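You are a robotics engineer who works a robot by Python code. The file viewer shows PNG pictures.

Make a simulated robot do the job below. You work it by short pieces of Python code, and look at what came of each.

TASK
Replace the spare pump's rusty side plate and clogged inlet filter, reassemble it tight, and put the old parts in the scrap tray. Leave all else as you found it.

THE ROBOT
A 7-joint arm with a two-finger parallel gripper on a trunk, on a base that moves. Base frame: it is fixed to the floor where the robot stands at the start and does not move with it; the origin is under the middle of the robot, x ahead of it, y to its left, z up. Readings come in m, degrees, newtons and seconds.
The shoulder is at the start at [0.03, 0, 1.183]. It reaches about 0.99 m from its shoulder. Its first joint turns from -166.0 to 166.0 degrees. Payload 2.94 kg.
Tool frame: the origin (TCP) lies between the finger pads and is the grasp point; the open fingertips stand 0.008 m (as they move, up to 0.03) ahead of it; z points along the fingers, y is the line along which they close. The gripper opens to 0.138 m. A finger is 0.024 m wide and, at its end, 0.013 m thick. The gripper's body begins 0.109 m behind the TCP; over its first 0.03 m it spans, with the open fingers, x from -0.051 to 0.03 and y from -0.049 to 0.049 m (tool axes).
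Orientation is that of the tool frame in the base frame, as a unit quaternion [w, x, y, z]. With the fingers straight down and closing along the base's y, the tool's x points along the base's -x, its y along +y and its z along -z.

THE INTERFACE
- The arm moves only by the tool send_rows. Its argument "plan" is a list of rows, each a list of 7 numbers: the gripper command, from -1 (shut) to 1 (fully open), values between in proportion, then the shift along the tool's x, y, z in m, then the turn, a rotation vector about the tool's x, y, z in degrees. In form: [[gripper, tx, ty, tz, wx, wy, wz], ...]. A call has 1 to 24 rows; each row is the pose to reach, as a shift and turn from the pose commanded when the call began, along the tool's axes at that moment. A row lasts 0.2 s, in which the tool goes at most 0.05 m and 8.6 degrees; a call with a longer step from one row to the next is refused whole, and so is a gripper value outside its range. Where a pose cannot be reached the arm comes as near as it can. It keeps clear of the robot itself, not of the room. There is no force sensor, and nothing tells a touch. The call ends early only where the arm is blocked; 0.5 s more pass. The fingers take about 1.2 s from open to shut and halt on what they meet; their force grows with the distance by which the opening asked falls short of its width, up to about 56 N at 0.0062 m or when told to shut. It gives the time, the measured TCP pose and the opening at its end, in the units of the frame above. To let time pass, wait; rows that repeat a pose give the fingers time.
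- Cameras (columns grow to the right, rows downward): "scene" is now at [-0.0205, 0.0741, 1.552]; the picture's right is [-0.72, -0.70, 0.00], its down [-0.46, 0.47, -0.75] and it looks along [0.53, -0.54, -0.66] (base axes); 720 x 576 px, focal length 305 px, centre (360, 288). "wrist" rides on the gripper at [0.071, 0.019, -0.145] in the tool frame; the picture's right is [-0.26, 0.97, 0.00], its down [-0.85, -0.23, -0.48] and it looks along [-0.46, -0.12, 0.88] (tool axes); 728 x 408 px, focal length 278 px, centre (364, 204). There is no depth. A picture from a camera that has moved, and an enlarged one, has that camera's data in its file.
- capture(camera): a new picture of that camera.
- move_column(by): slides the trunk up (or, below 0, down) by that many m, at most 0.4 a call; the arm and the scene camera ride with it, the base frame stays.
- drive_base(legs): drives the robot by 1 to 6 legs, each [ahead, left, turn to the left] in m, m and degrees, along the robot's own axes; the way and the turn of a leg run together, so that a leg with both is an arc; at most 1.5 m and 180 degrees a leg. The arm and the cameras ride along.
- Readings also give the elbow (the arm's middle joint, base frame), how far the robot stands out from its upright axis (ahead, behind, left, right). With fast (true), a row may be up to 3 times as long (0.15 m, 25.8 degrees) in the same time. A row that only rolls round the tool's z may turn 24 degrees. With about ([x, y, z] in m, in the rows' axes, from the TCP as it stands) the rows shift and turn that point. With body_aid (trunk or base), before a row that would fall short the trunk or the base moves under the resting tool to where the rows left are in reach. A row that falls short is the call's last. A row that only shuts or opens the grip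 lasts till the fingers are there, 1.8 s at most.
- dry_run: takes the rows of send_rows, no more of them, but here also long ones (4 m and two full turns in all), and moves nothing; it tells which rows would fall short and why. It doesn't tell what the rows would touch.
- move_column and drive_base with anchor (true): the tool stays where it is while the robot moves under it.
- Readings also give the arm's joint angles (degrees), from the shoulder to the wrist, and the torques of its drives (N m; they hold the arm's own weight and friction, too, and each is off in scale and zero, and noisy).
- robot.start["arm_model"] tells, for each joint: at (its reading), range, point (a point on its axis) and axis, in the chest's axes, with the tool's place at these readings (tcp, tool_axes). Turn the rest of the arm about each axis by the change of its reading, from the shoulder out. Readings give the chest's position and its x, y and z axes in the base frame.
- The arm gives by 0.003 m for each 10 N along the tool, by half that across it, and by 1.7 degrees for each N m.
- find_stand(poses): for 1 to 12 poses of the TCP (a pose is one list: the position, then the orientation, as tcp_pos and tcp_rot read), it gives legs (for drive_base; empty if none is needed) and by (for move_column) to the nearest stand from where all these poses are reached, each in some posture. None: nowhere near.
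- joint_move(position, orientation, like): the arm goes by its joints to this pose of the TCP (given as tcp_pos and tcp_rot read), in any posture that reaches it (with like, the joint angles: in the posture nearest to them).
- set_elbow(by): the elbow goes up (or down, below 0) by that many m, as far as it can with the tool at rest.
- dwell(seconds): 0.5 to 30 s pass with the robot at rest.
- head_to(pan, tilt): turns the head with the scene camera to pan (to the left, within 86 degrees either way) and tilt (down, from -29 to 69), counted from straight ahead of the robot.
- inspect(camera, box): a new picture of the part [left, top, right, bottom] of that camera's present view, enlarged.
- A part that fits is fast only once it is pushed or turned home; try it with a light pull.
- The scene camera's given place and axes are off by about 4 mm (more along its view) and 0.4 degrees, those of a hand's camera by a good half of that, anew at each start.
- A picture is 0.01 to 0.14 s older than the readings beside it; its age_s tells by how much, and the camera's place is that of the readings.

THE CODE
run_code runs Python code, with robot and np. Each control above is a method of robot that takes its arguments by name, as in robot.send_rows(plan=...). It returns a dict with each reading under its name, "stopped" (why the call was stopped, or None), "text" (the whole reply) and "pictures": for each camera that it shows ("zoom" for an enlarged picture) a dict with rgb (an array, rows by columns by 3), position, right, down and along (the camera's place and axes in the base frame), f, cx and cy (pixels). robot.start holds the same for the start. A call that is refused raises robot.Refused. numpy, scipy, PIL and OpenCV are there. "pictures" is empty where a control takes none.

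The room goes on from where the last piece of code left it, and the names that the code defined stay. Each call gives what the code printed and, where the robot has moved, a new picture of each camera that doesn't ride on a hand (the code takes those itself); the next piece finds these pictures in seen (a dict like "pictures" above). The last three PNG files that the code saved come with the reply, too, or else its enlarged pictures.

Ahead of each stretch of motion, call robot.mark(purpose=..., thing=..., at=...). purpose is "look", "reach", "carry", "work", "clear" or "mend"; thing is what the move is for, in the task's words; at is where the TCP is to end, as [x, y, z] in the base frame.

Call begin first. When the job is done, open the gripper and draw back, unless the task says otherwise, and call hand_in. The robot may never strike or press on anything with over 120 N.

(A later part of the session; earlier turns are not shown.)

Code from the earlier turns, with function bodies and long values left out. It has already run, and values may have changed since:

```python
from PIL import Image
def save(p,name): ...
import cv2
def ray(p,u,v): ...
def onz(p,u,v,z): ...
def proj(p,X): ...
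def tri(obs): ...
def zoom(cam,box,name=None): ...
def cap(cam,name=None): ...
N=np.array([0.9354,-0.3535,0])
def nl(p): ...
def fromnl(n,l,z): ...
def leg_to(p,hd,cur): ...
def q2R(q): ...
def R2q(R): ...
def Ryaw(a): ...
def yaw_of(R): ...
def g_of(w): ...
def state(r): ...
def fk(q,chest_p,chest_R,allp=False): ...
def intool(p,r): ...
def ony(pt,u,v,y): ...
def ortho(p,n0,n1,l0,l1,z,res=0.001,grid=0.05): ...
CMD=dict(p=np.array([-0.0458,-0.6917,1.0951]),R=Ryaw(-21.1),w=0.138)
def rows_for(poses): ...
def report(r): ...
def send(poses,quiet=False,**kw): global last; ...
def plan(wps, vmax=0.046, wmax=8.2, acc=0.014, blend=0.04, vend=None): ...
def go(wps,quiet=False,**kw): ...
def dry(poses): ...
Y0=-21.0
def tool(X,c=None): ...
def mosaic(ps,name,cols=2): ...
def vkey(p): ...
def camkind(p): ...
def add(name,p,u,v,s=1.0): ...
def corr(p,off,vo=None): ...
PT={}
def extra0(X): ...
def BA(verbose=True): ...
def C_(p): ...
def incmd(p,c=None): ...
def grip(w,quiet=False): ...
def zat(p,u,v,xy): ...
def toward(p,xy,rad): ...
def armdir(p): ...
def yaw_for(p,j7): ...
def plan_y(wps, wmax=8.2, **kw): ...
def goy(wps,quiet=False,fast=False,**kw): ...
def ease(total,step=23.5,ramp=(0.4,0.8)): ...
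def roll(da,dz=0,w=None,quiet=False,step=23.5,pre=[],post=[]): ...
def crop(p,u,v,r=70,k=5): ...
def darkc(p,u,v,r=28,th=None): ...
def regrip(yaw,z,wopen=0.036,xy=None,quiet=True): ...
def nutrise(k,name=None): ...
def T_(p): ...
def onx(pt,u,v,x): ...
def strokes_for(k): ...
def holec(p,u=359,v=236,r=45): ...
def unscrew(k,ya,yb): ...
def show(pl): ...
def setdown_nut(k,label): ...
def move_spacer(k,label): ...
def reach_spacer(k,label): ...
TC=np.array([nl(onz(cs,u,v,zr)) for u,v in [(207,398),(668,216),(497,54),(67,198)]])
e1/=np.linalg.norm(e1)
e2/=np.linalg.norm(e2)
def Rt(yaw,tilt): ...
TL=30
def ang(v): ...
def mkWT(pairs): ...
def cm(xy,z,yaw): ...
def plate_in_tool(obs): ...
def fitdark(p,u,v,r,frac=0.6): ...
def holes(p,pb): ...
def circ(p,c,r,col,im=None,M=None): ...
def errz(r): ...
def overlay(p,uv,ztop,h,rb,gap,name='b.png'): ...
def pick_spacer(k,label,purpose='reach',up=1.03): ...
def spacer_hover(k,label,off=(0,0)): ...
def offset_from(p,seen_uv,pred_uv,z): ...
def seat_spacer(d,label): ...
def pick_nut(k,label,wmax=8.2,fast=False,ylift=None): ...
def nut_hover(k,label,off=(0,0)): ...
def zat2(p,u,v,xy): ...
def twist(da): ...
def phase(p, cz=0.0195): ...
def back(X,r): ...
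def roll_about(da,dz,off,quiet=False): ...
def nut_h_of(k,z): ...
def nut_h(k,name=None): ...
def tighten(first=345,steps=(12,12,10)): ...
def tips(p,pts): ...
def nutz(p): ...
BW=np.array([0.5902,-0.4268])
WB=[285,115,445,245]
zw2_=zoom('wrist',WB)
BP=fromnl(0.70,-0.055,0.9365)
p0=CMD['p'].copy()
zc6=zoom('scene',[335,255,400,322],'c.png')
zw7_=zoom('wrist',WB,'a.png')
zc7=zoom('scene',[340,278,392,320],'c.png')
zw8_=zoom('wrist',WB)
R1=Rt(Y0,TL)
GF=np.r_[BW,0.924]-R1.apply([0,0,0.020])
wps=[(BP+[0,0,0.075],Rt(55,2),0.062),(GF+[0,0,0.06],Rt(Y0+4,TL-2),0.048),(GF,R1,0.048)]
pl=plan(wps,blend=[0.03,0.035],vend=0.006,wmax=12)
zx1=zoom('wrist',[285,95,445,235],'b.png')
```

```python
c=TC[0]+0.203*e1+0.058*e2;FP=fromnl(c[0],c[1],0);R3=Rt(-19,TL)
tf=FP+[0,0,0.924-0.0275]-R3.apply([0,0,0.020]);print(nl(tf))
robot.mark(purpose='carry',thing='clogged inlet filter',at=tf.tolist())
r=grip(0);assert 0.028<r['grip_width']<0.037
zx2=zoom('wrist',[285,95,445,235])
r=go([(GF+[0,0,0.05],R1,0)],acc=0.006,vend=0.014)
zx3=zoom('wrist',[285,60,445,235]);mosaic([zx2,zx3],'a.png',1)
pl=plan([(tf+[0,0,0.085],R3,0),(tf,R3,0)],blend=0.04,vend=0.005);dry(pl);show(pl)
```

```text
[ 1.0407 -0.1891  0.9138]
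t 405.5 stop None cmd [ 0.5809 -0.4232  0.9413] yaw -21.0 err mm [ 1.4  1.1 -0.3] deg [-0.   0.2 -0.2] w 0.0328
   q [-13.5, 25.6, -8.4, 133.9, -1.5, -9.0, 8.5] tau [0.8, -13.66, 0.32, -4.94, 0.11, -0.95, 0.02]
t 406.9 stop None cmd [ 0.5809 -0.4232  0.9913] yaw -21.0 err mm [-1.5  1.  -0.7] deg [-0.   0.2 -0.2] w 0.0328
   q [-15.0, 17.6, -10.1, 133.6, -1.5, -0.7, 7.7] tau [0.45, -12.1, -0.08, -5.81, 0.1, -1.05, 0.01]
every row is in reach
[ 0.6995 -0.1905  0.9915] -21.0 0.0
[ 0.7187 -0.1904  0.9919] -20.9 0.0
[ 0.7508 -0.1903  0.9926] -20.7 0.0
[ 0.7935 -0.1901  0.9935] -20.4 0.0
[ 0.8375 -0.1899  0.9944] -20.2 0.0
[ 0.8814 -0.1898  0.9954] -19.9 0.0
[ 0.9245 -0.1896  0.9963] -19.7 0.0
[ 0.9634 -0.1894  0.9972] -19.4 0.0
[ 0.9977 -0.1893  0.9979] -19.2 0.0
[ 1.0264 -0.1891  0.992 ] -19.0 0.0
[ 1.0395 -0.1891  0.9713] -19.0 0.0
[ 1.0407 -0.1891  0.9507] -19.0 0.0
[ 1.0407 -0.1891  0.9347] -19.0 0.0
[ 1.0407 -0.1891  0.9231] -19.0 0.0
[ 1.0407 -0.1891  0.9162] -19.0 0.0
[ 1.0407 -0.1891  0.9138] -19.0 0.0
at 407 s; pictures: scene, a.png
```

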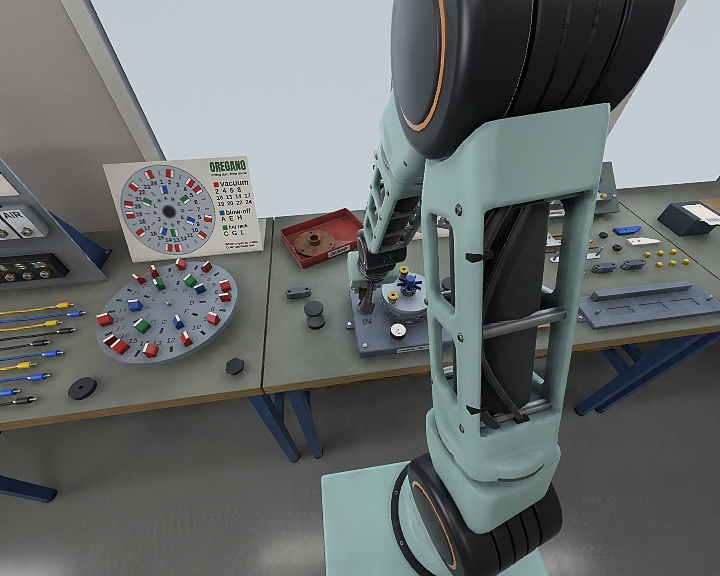

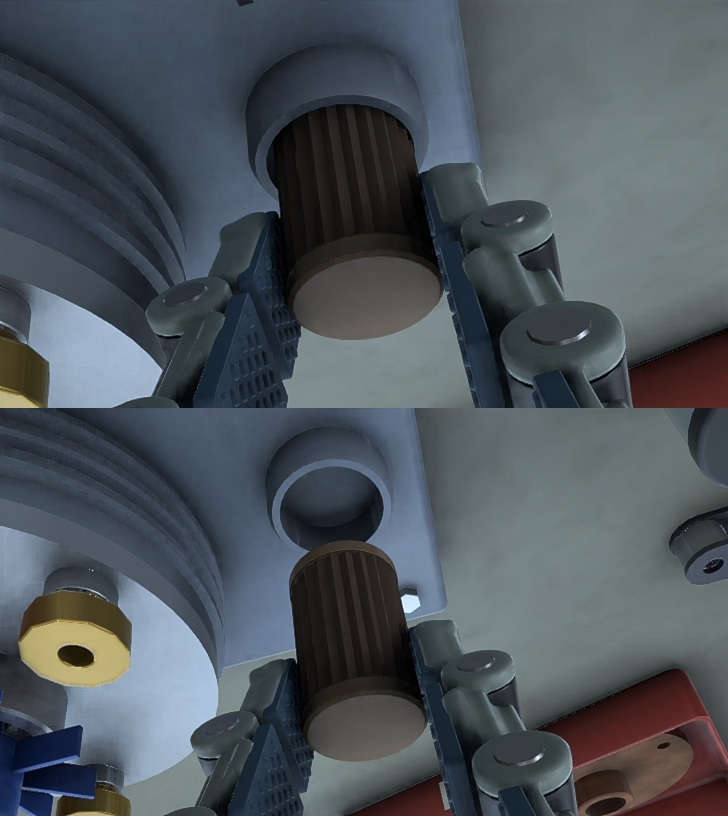

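```python
r=send(pl)
zx4=zoom('wrist',[285,60,445,235],'a.png');wy=cap('wrist','b.png')
```

```text
t 410.2 stop None cmd [ 0.9067 -0.5448  0.9138] yaw -19.0 err mm [-1.   1.3  0.1] deg [-0.1 -0.2 -0.3] w 0.0328
   q [-2.7, 71.7, 0.3, 42.8, -1.2, 35.1, 1.7] tau [0.23, -24.85, 0.76, -7.62, 0.08, -0.72, 0.04]
at 410 s; pictures: scene, a.png, b.png
```

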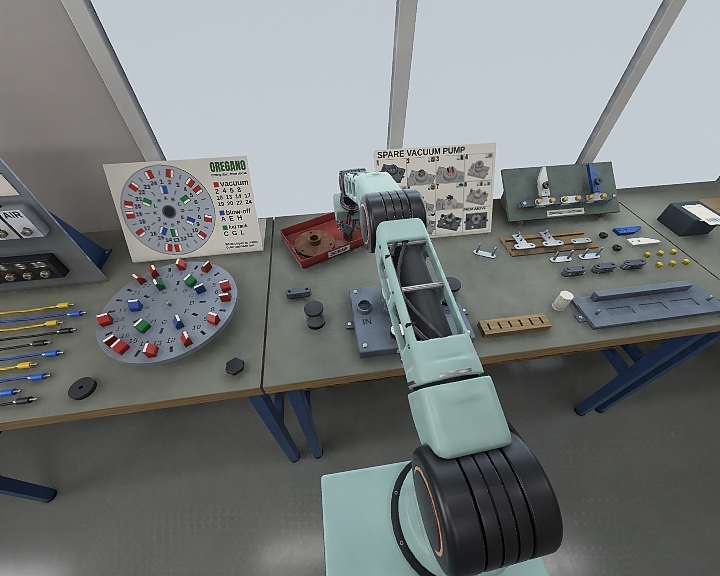

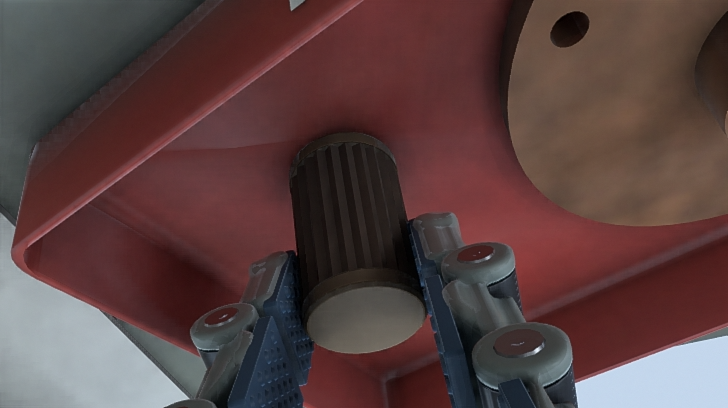

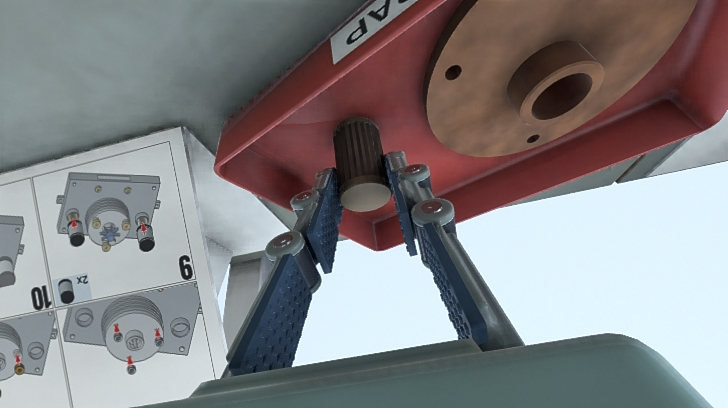

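```python
robot.mark(purpose='clear',thing='clogged inlet filter',at=(tf+[-0.04,0.015,0.08]).tolist())
r=grip(0.05)
NF=np.r_[PT['filt'][:2],0.918];print(PT['filt'])
wps=[(tf-0.03*N+[0,0,0.10],R3,0.05),(fromnl(0.84,-0.42,1.045),Rt(Y0,13),0.05),(NF+[0,0,0.085],Ryaw(Y0),0.05),(NF+[0,0,0.045],Ryaw(Y0),0.05)]
pl=plan(wps,blend=[0.05,0.12,0.04]);dry(pl+[(NF,Ryaw(Y0),0.05)]);print(len(pl))
robot.mark(purpose='reach',thing='new inlet filter',at=NF.tolist())
r=send(pl);CMD['yaw']=Y0
zy1=zoom('wrist',[305,90,425,200],'a.png');wz_=cap('wrist','b.png');z=zoom('scene',[270,200,380,288],'c.png')
```

```text
t 411.0 stop None cmd [ 0.9067 -0.5448  0.9138] yaw -19.0 err mm [ 1.   1.2 -0.4] deg [ 0.1  0.  -0.1] w 0.05
   q [-2.7, 72.2, 0.4, 41.9, -1.1, 36.1, 1.6] tau [0.95, -26.9, 0.46, -8.65, 0.01, -0.97, 0.0]
[ 0.3391 -0.9321  0.906 ]
every row is in reach
21
t 415.7 stop None cmd [ 0.3391 -0.9321  0.963 ] yaw -21.0 err mm [ 1.3  2.6 -2.1] deg [-0.2 -0.2 -0.1] w 0.05
   q [51.4, 63.3, 1.8, 45.6, -1.6, 70.9, -50.1] tau [0.07, -25.1, 0.29, -8.01, 0.03, -0.15, 0.11]
at 416 s; pictures: scene, a.png, b.png, c.png
```

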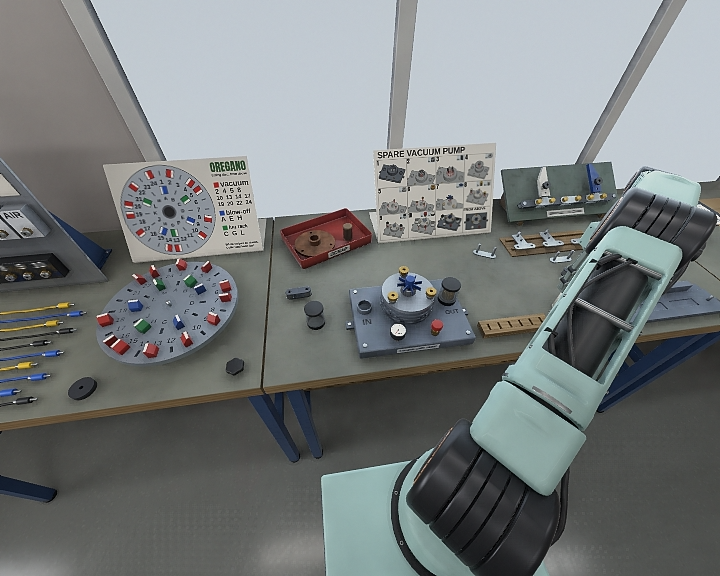

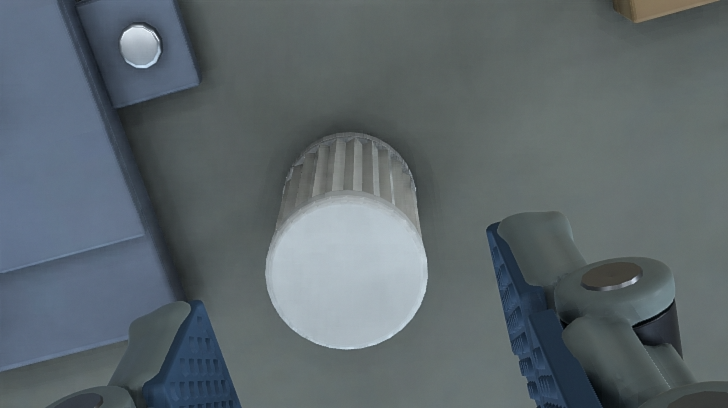

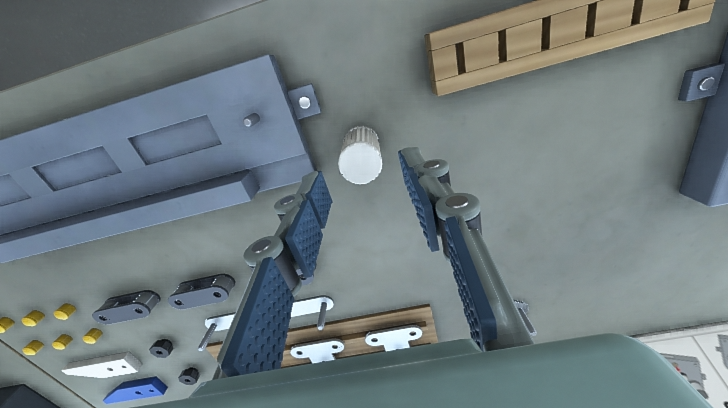

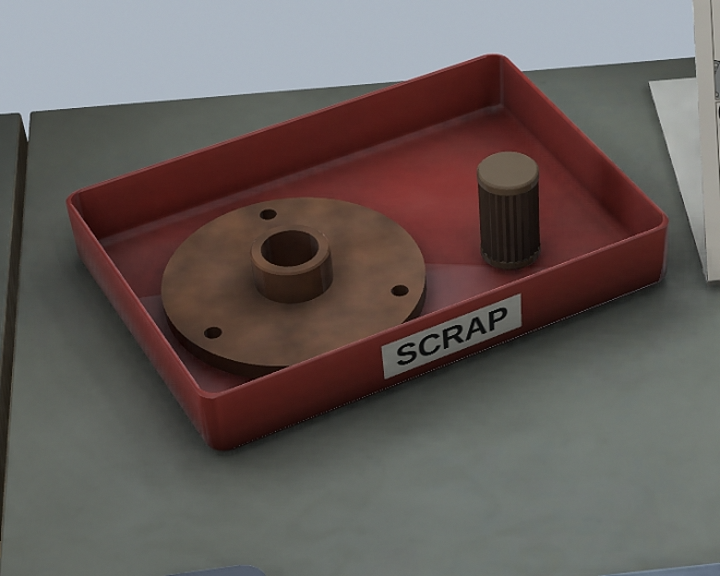

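```python
e=onz(T_(zy1),346.5,273,0.056);print(e,onz(C_(zy1),346.5,273,0.906))
assert np.abs(e[:2]).max()<0.006
G=CMD['p']+CMD['R'].apply([e[0],e[1],0]);G[2]=0.918
r=go([(G,CMD['R'],0.048)],acc=0.008,vend=0.006)
FB=[305,115,425,225]
zy2=zoom('wrist',FB)
robot.mark(purpose='carry',thing='new inlet filter',at=np.r_[BW,0.9485].tolist())
r=grip(0);assert 0.029<r['grip_width']<0.036
zy3=zoom('wrist',FB)
H=np.r_[BW,0.9685]
pl=plan([(G+[0,0,0.16],Ryaw(Y0),0),(H+[0,0,0.11],Ryaw(Y0),0),(H,Ryaw(Y0),0)],blend=[0.08,0.05],vend=0.006);show(pl);dry(pl)
mosaic([zy2,zy3],'a.png',1)
```

```text
[ 0.0002 -0.0025  0.056 ] [ 0.3383 -0.9308  0.906 ]
t 417.1 stop None cmd [ 0.338  -0.9343  0.918 ] yaw -21.0 err mm [ 0.8  0.6 -0.5] deg [-0.1  0.2 -0.1] w 0.0473
   q [51.3, 67.7, 1.6, 44.2, -1.8, 68.3, -50.2] tau [1.3, -25.33, 1.26, -7.89, 0.05, -0.04, -0.01]
t 418.1 stop None cmd [ 0.338  -0.9343  0.918 ] yaw -21.0 err mm [ 0.8  1.1 -0.3] deg [-0.1  0.2 -0.1] w 0.0328
   q [51.3, 67.5, 1.6, 44.5, -1.8, 68.1, -50.2] tau [1.13, -25.04, 0.9, -7.75, 0.07, 0.05, -0.03]
[ 0.6465 -0.7545  0.9248] -21.0 0.0
[ 0.6465 -0.7545  0.9452] -21.0 0.0
[ 0.6465 -0.7545  0.979 ] -21.0 0.0
[ 0.6467 -0.7521  1.0232] -21.0 0.0
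[ 0.6489 -0.7305  1.0618] -21.0 0.0
[ 0.6531 -0.689   1.0774] -21.0 0.0
[ 0.6575 -0.6441  1.0781] -21.0 0.0
[ 0.662  -0.5992  1.0781] -21.0 0.0
[ 0.6665 -0.5542  1.0782] -21.0 0.0
[ 0.671  -0.5093  1.0782] -21.0 0.0
[ 0.6755 -0.4644  1.0783] -21.0 0.0
[ 0.68   -0.4194  1.0783] -21.0 0.0
[ 0.6845 -0.3745  1.0783] -21.0 0.0
[ 0.689  -0.3296  1.0784] -21.0 0.0
[ 0.6935 -0.2847  1.0784] -21.0 0.0
[ 0.6978 -0.2415  1.0785] -21.0 0.0
[ 0.7014 -0.2061  1.0687] -21.0 0.0
[ 0.7029 -0.1915  1.0412] -21.0 0.0
[ 0.7029 -0.1906  1.0151] -21.0 0.0
[ 0.7029 -0.1906  0.9948] -21.0 0.0
[ 0.7029 -0.1906  0.9803] -21.0 0.0
[ 0.7029 -0.1906  0.9715] -21.0 0.0
[ 0.7029 -0.1906  0.9685] -21.0 0.0
every row is in reach
at 418 s; pictures: scene, a.png
```

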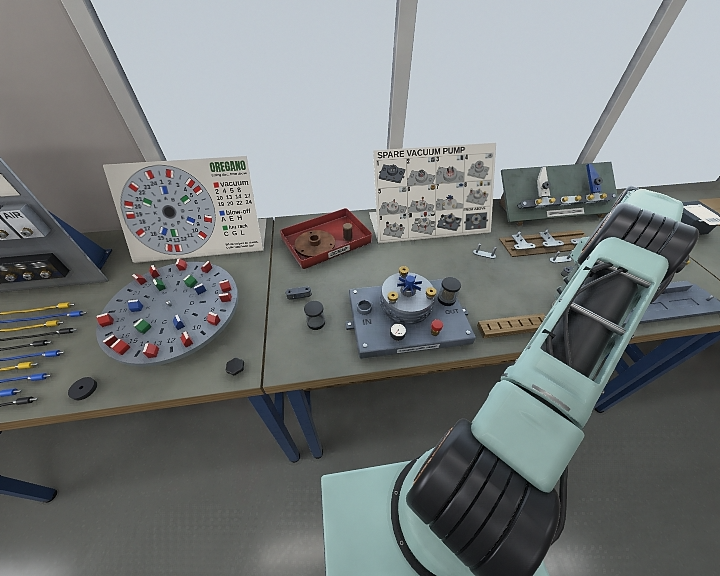

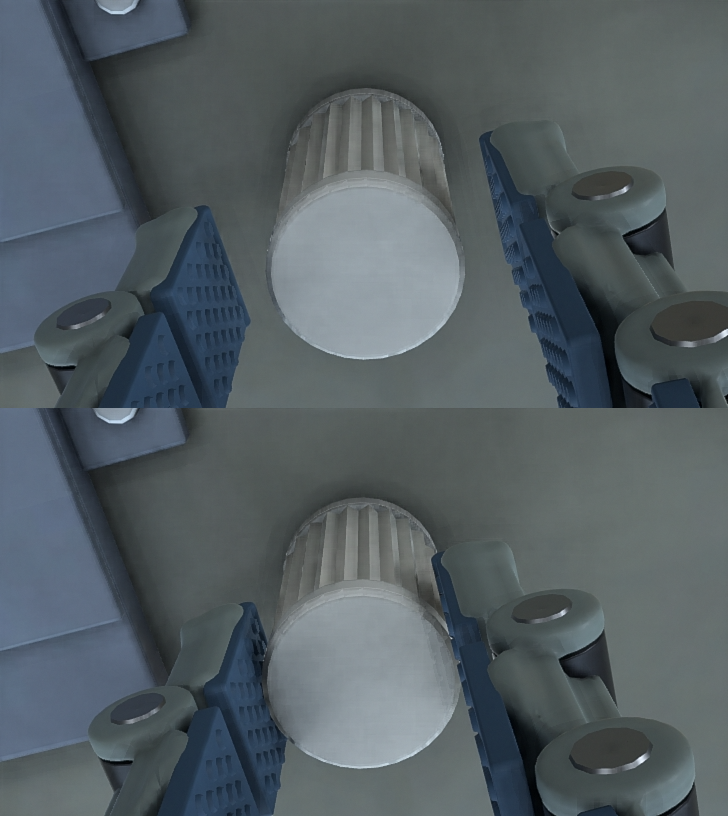

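```python
r=send(pl)
zy4=zoom('wrist',[305,95,425,225]);zc9=zoom('scene',[340,278,392,320],'c.png')
t_=T_(zy4);cf_=onz(T_(zy3),362.5,270,0.0117);print(cf_)
im=circ(t_,cf_,0.0165,(255,0,0));im=circ(t_,np.r_[cf_[:2],0.0672],0.0165,(255,255,0),im)
for rr in (0.0175,0.0205): im=circ(t_,np.r_[cf_[:2],0.968-0.896],rr,(0,255,0),im)
im=circ(t_,np.r_[cf_[:2],0.968-0.881],0.0205,(0,255,255),im)
Image.fromarray(cv2.resize(np.hstack([zy4['rgb'][:,180:550],im[:,180:550]]),None,fx=2,fy=2,interpolation=cv2.INTER_CUBIC)).save('a.png')
```

```text
t 423.0 stop None cmd [ 0.5902 -0.4268  0.9685] yaw -21.0 err mm [0.3 0.5 0.5] deg [ 0.2  0.2 -0.1] w 0.0328
   q [4.0, 32.4, 10.2, 104.3, -7.8, 44.2, 10.3] tau [0.47, -17.71, 1.78, -5.77, 0.04, -0.05, 0.09]
[0.0003 0.0009 0.0117]
at 423 s; pictures: scene, c.png, a.png
```

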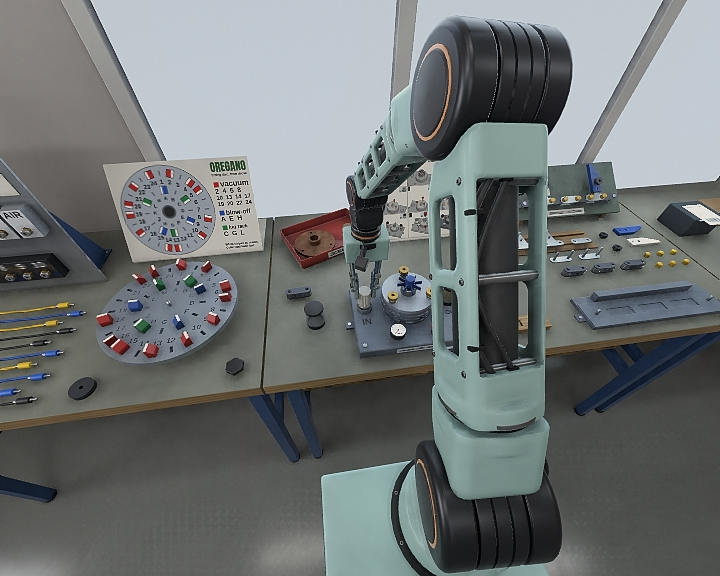

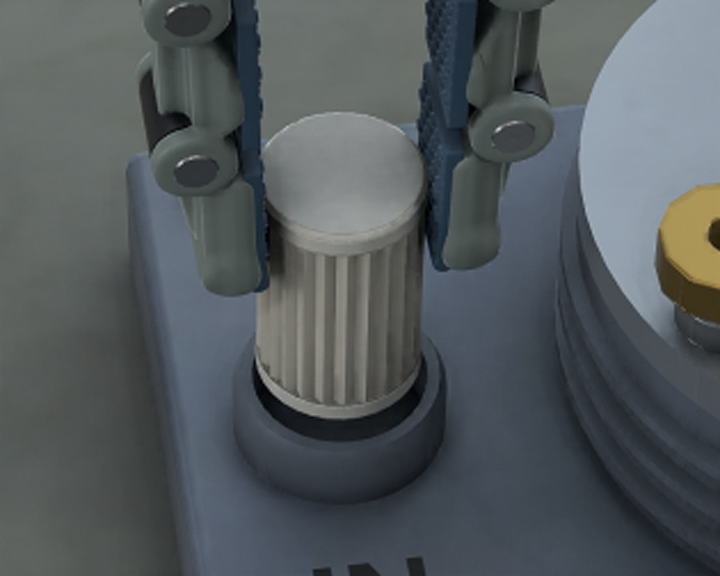

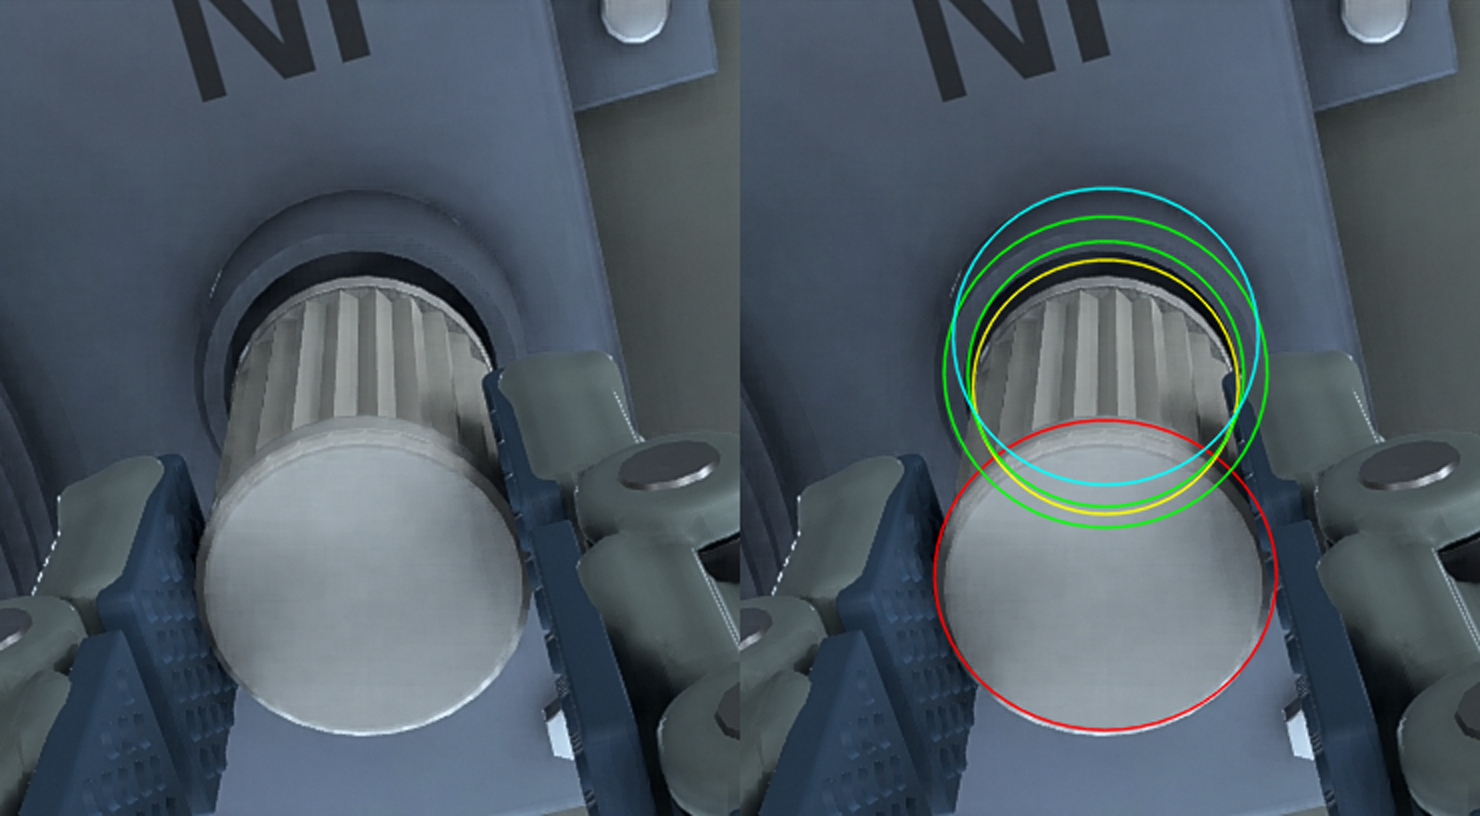

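```python
p0=CMD['p']+CMD['R'].apply([-0.0001,-0.0004,0])
robot.mark(purpose='work',thing='new inlet filter',at=[p0[0],p0[1],0.948])
r=send([(np.r_[p0[:2],z],CMD['R'],0) for z in (0.967,0.964,0.961,0.957)])
if errz(r)<0.003:
    r=send([(np.r_[p0[:2],z],CMD['R'],0) for z in (0.953,0.949,0.946,0.943)])
zc10=zoom('scene',[340,278,392,320]);mosaic([zc7,zc10],'c.png');zy5=zoom('wrist',[305,95,425,225],'a.png')
```

```text
t 424.2 stop None cmd [ 0.5902 -0.4272  0.957 ] yaw -21.0 err mm [-0.3  1.3  0.9] deg [-0.1  0.4 -0.1] w 0.0328
   q [3.6, 33.7, 9.9, 104.5, -8.2, 42.8, 10.6] tau [1.29, -16.95, 1.6, -5.83, 0.2, -0.18, 0.04]
t 425.2 stop None cmd [ 0.5902 -0.4272  0.943 ] yaw -21.0 err mm [-0.5  1.1  6.1] deg [ 0.   0.2 -0.1] w 0.0328
   q [3.6, 34.7, 9.7, 104.4, -8.3, 41.9, 10.6] tau [-0.12, -10.71, 0.71, -2.94, -0.07, -0.93, 0.07]
at 425 s; pictures: scene, c.png, a.png
```

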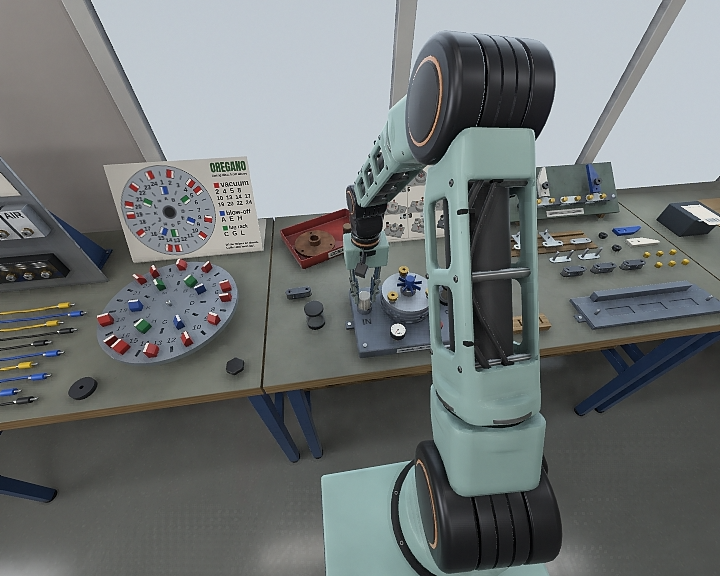

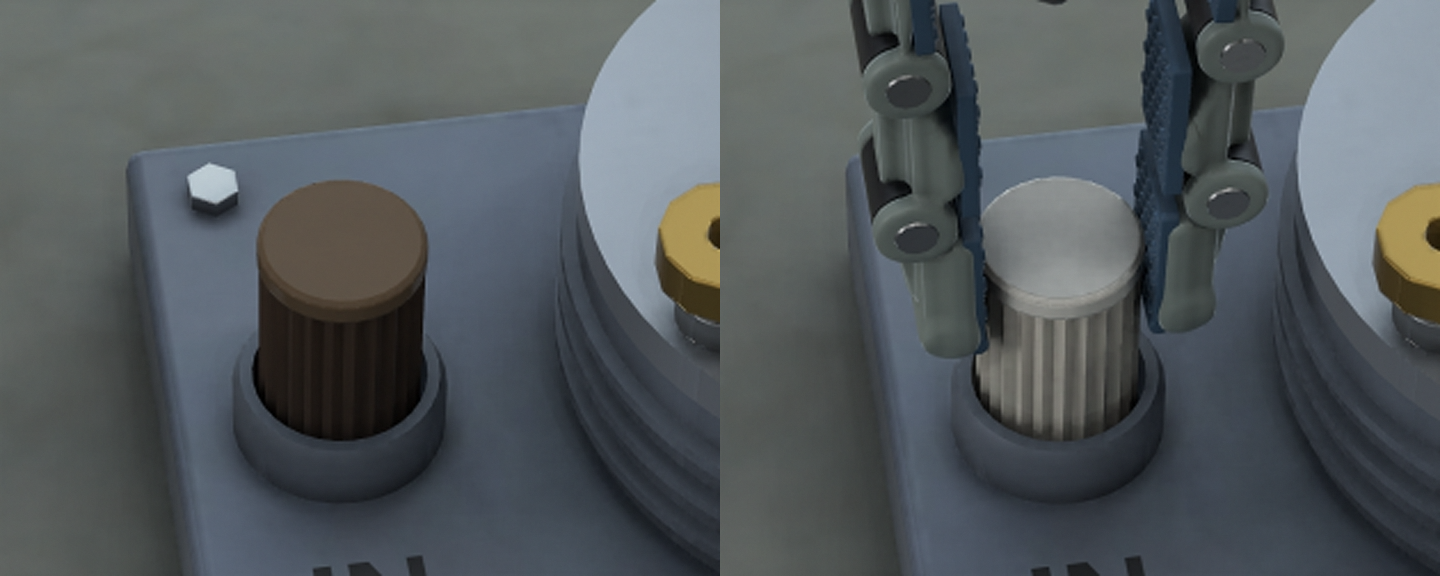

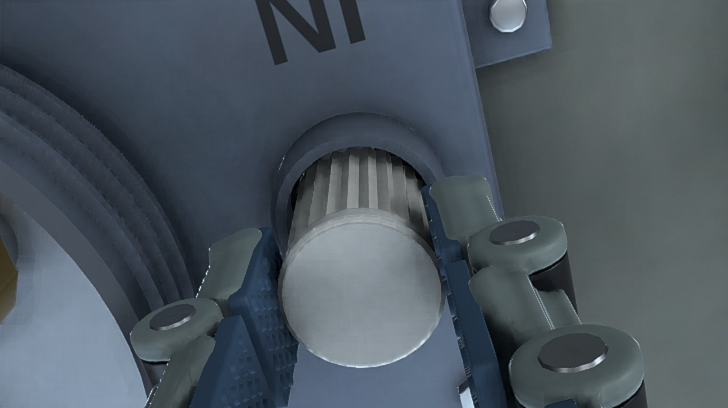

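```python
r=send([(np.r_[p0[:2],z],CMD['R'],0) for z in (0.947,0.9495,0.951)])
zy6=zoom('wrist',[305,95,425,225]);zc11=zoom('scene',[340,278,392,320]);mosaic([zc10,zc11],'c.png');mosaic([zy5,zy6],'a.png',1)
def shift(a,b,box):
    x0,y0,x1,y1=box;A=a['rgb'][y0:y1,x0:x1].mean(2).astype(np.float32);B=b['rgb'][y0:y1,x0:x1].mean(2).astype(np.float32)
    return cv2.phaseCorrelate(A,B,cv2.createHanningWindow(A.shape[::-1],cv2.CV_32F))[0]
print(shift(zy5,zy6,(230,0,560,110)))
```

```text
t 426.1 stop None cmd [ 0.5902 -0.4272  0.951 ] yaw -21.0 err mm [-0.7  2.7 -0.7] deg [-0.1  0.4 -0.1] w 0.0328
   q [3.4, 34.3, 9.7, 104.7, -8.3, 42.0, 10.7] tau [0.31, -18.09, 1.69, -6.58, 0.15, -0.21, -0.02]
(-2.472583852260243, 1.480392333101534)
at 426 s; pictures: scene, c.png, a.png
```

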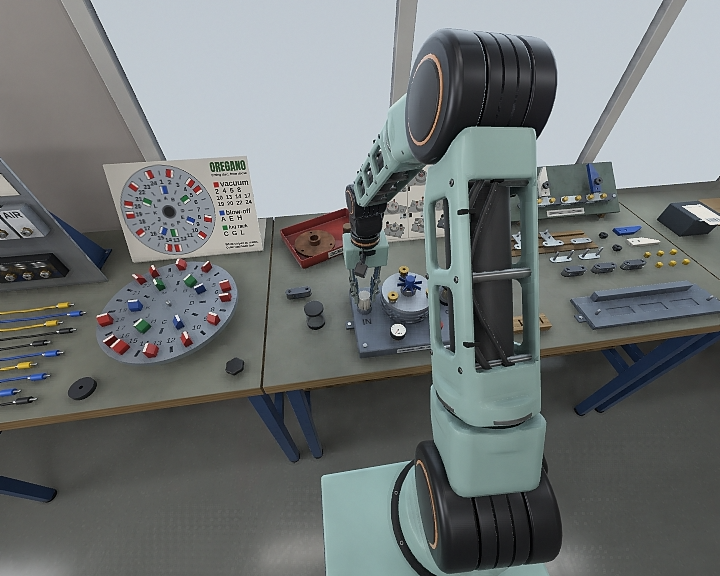

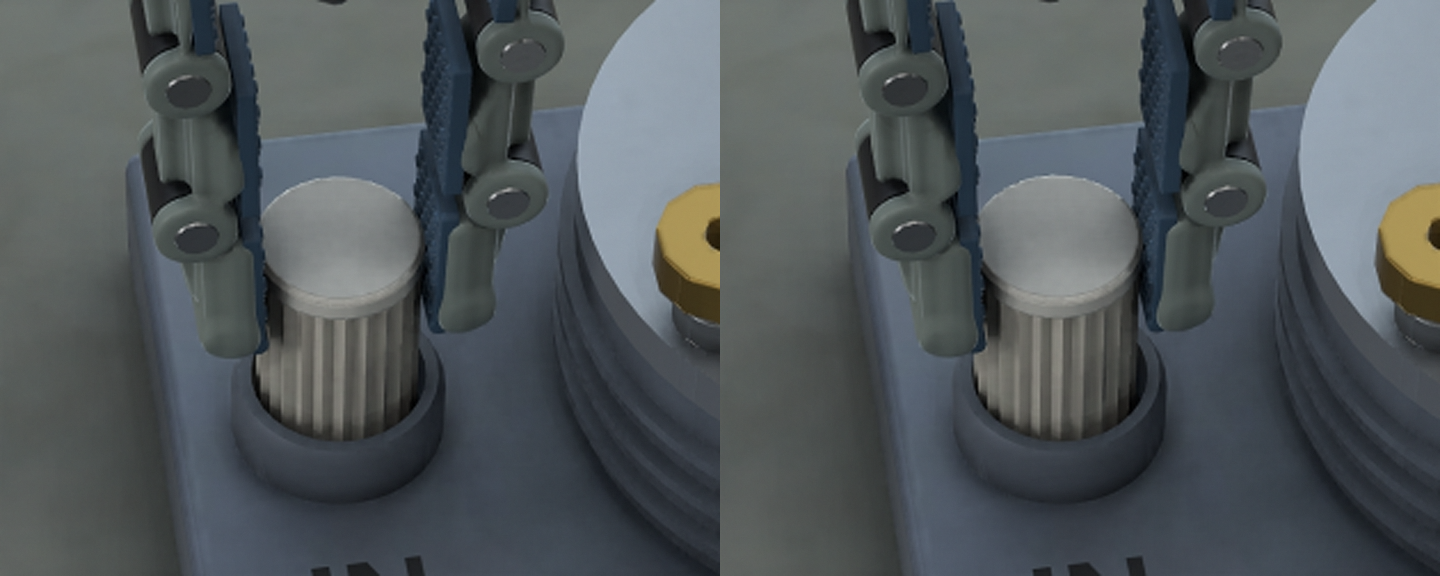

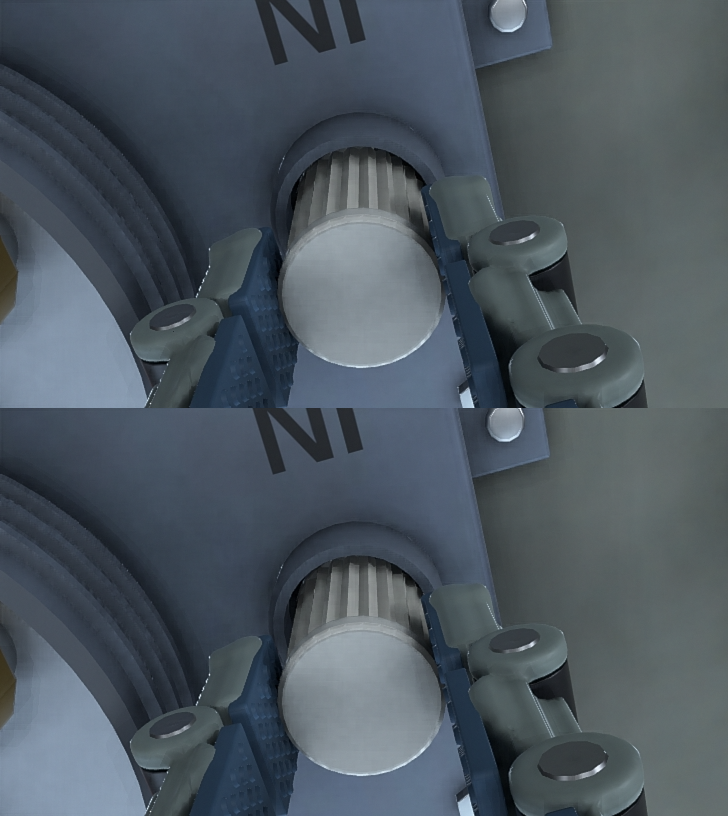

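```python
def cr(p,x0,y0,x1,y1,k=3): 
    im=p['rgb'][y0:y1,x0:x1].astype(float);im=np.clip(im*2.2,0,255).astype(np.uint8);return cv2.resize(im,None,fx=k,fy=k,interpolation=cv2.INTER_CUBIC)
mosaic([cr(zx1,230,30,460,230),cr(zx2,230,30,460,230)],'a.png')
print('neck/base shift',shift(zx1,zx2,(230,20,450,95)),'filter shift',shift(zx1,zx2,(290,125,405,330)))
```

```text
neck/base shift (-1.2968758031927337, 1.061777911007809) filter shift (2.020829758281117, -0.3722353424109883)
at 426 s; pictures: a.png
```

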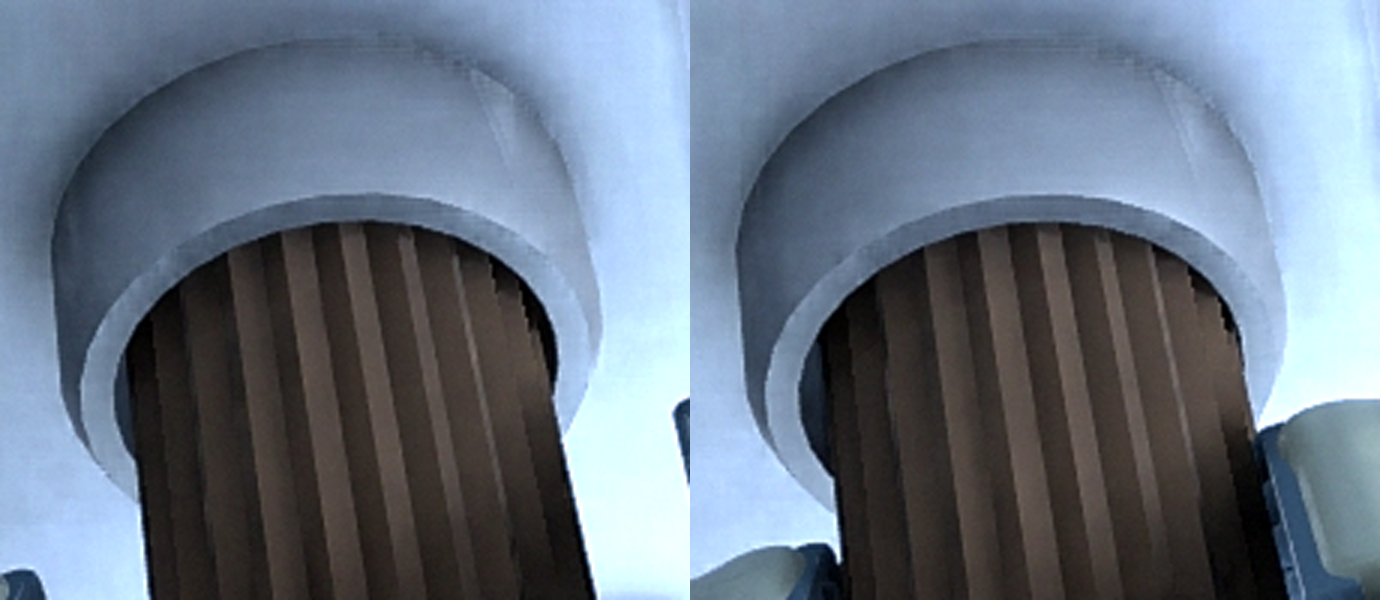

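```python
p0=CMD['p']+CMD['R'].apply([0.0,-0.0008,0])
r=send([(np.r_[p0[:2],z],CMD['R'],0) for z in (0.950,0.947,0.943,0.9405)])
zy7=zoom('wrist',[305,95,425,225])
robot.mark(purpose='clear',thing='new inlet filter',at=[p0[0],p0[1],1.0])
r=send([(np.r_[p0[:2],0.945],CMD['R'],0),(np.r_[p0[:2],0.9485],CMD['R'],0),(np.r_[p0[:2],0.9485],CMD['R'],0.048)])
zy8=zoom('wrist',[305,95,425,225]);mosaic([zy7,zy8],'a.png',1);zc12=zoom('scene',[340,278,392,320]);mosaic([zc7,zc12],'c.png')
```

```text
t 427.1 stop None cmd [ 0.5899 -0.428   0.9405] yaw -21.0 err mm [-0.3  2.7  6.9] deg [0.  0.1 0. ] w 0.0328
   q [3.6, 34.7, 9.7, 104.5, -8.3, 41.7, 10.5] tau [0.54, -8.24, 1.58, -2.41, 0.04, -0.95, -0.01]
t 428.1 stop None cmd [ 0.5899 -0.428   0.9485] yaw -21.0 err mm [ 0.6  0.9 -1.2] deg [0.  0.2 0. ] w 0.048
   q [3.6, 34.7, 9.6, 104.5, -8.2, 41.7, 10.5] tau [0.34, -17.89, 1.25, -5.33, 0.02, -0.04, 0.0]
at 428 s; pictures: scene, a.png, c.png
```

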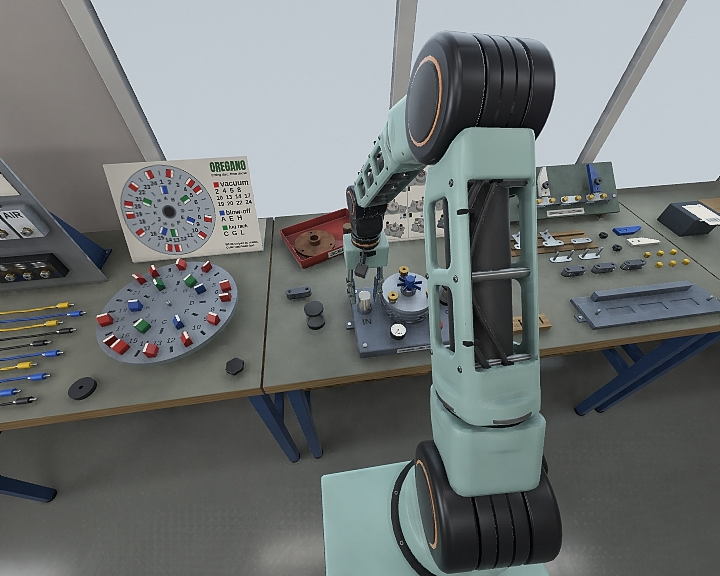

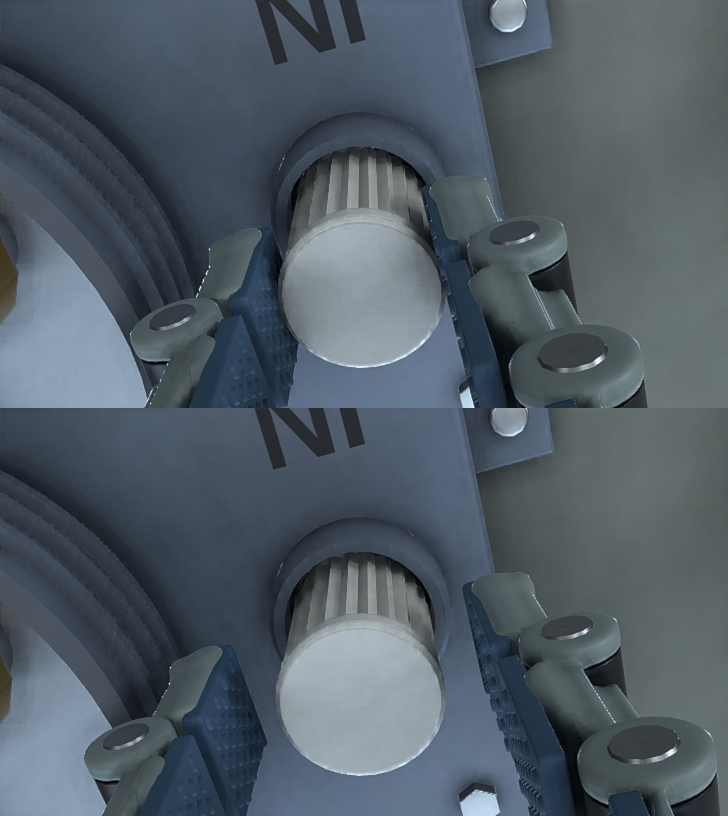

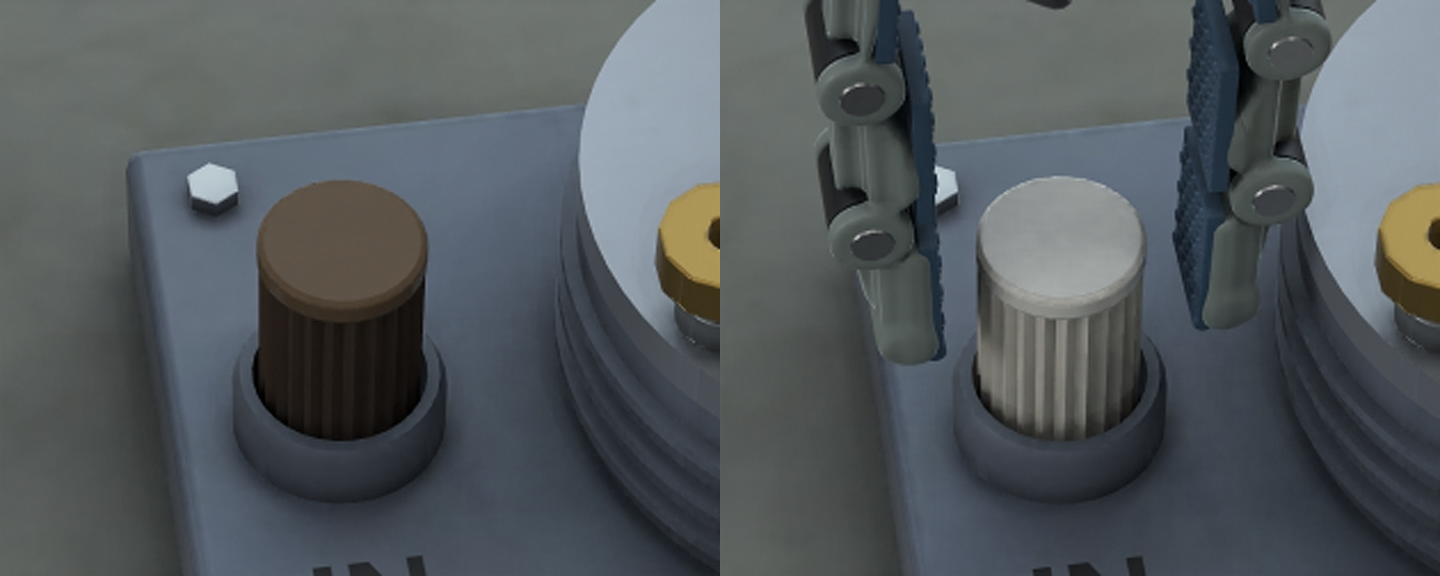

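```python
G=BP+Ryaw(69).apply([-0.0003,0.0004,0]);G[2]=0.9335
robot.mark(purpose='reach',thing='inlet filter bowl',at=G.tolist())
r=goy([(np.r_[CMD['p'][:2],1.005],Y0,0.052),(G+[0,0,0.065],Y0,0.066),(G,Y0,0.066)],blend=[0.025,0.03],vend=0.006)
zw9=zoom('wrist',WB);Image.fromarray(circ(T_(zw9),[0,0,G[2]-0.0005-0.917],0.0253,(0,255,0))).save('a.png')
```

```text
t 430.7 stop None cmd [ 0.6351 -0.2985  0.9335] yaw -21.0 err mm [ 0.2  0.1 -0.2] deg [ 0.2  0.1 -0.1] w 0.0661
   q [-11.8, 38.9, 10.1, 99.7, -9.2, 42.4, 26.6] tau [0.47, -18.67, 1.24, -5.66, 0.06, -0.08, 0.1]
at 431 s; pictures: scene, a.png
```

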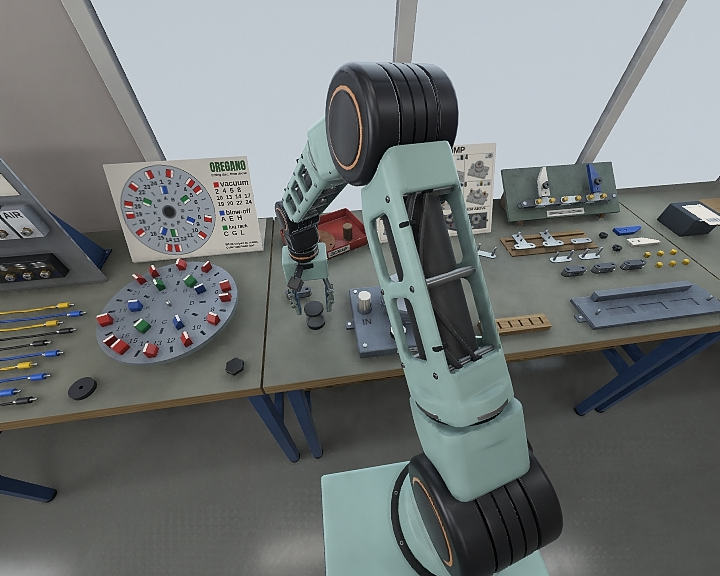

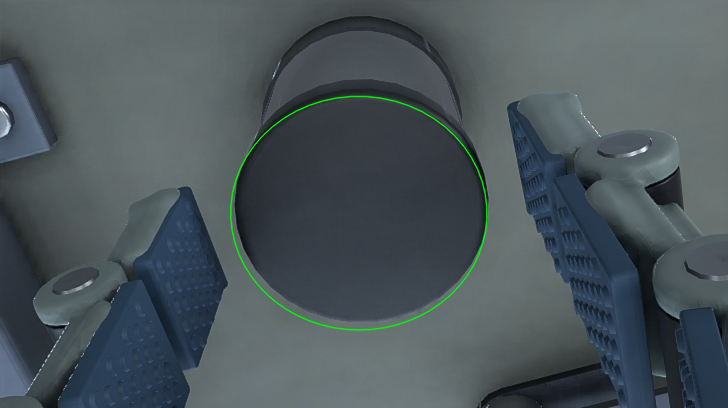

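```python
robot.mark(purpose='carry',thing='inlet filter bowl',at=np.r_[BW,0.964].tolist())
r=grip(0);assert 0.048<r['grip_width']<0.054
zw10=zoom('wrist',WB)
xy=BW-Ryaw(Y0).apply([0.0012,0.0004,0])[:2]+[0,-0.0004];H=np.r_[xy,0.9835]
pl=plan([(G+[0,0,0.11],Ryaw(Y0),0),(np.r_[xy,1.045],Ryaw(Y0),0),(H,Ryaw(Y0),0)],blend=[0.05,0.012],vend=0.004,acc=0.012);show(pl)
r=send(pl)
zw11=zoom('wrist',[305,95,425,185],'a.png');zc13=zoom('scene',[340,278,392,320],'c.png');zw12=zoom('wrist',WB);mosaic([zw2_,zw12],'b.png',1)
```

```text
t 431.6 stop None cmd [ 0.6351 -0.2985  0.9335] yaw -21.0 err mm [ 0.1  0.2 -0.3] deg [ 0.2  0.1 -0.1] w 0.0508
   q [-11.8, 38.9, 10.1, 99.7, -9.3, 42.3, 26.6] tau [0.95, -18.3, 1.95, -5.9, 0.09, 0.0, 0.04]
[ 0.6996 -0.0547  0.9394] -21.0 0.0
[ 0.6996 -0.0547  0.9569] -21.0 0.0
[ 0.6996 -0.0547  0.9859] -21.0 0.0
[ 0.6998 -0.0614  1.0235] -21.0 0.0
[ 0.7008 -0.0912  1.0428] -21.0 0.0
[ 0.702  -0.124   1.0443] -21.0 0.0
[ 0.703  -0.1531  1.0446] -21.0 0.0
[ 0.7038 -0.1782  1.0449] -21.0 0.0
[ 0.7043 -0.1914  1.0322] -21.0 0.0
[ 0.7043 -0.1914  1.0148] -21.0 0.0
[ 0.7043 -0.1914  1.0012] -21.0 0.0
[ 0.7043 -0.1914  0.9914] -21.0 0.0
[ 0.7043 -0.1914  0.9855] -21.0 0.0
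[ 0.7043 -0.1914  0.9835] -21.0 0.0
t 434.7 stop None cmd [ 0.5912 -0.428   0.9835] yaw -21.0 err mm [ 1.3  1.4 -0.7] deg [ 0.2  0.1 -0.1] w 0.0508
   q [2.5, 31.0, 8.3, 103.6, -5.9, 46.0, 8.7] tau [1.7, -17.68, 1.13, -6.47, 0.09, -0.1, -0.04]
at 435 s; pictures: scene, a.png, c.png, b.png
```

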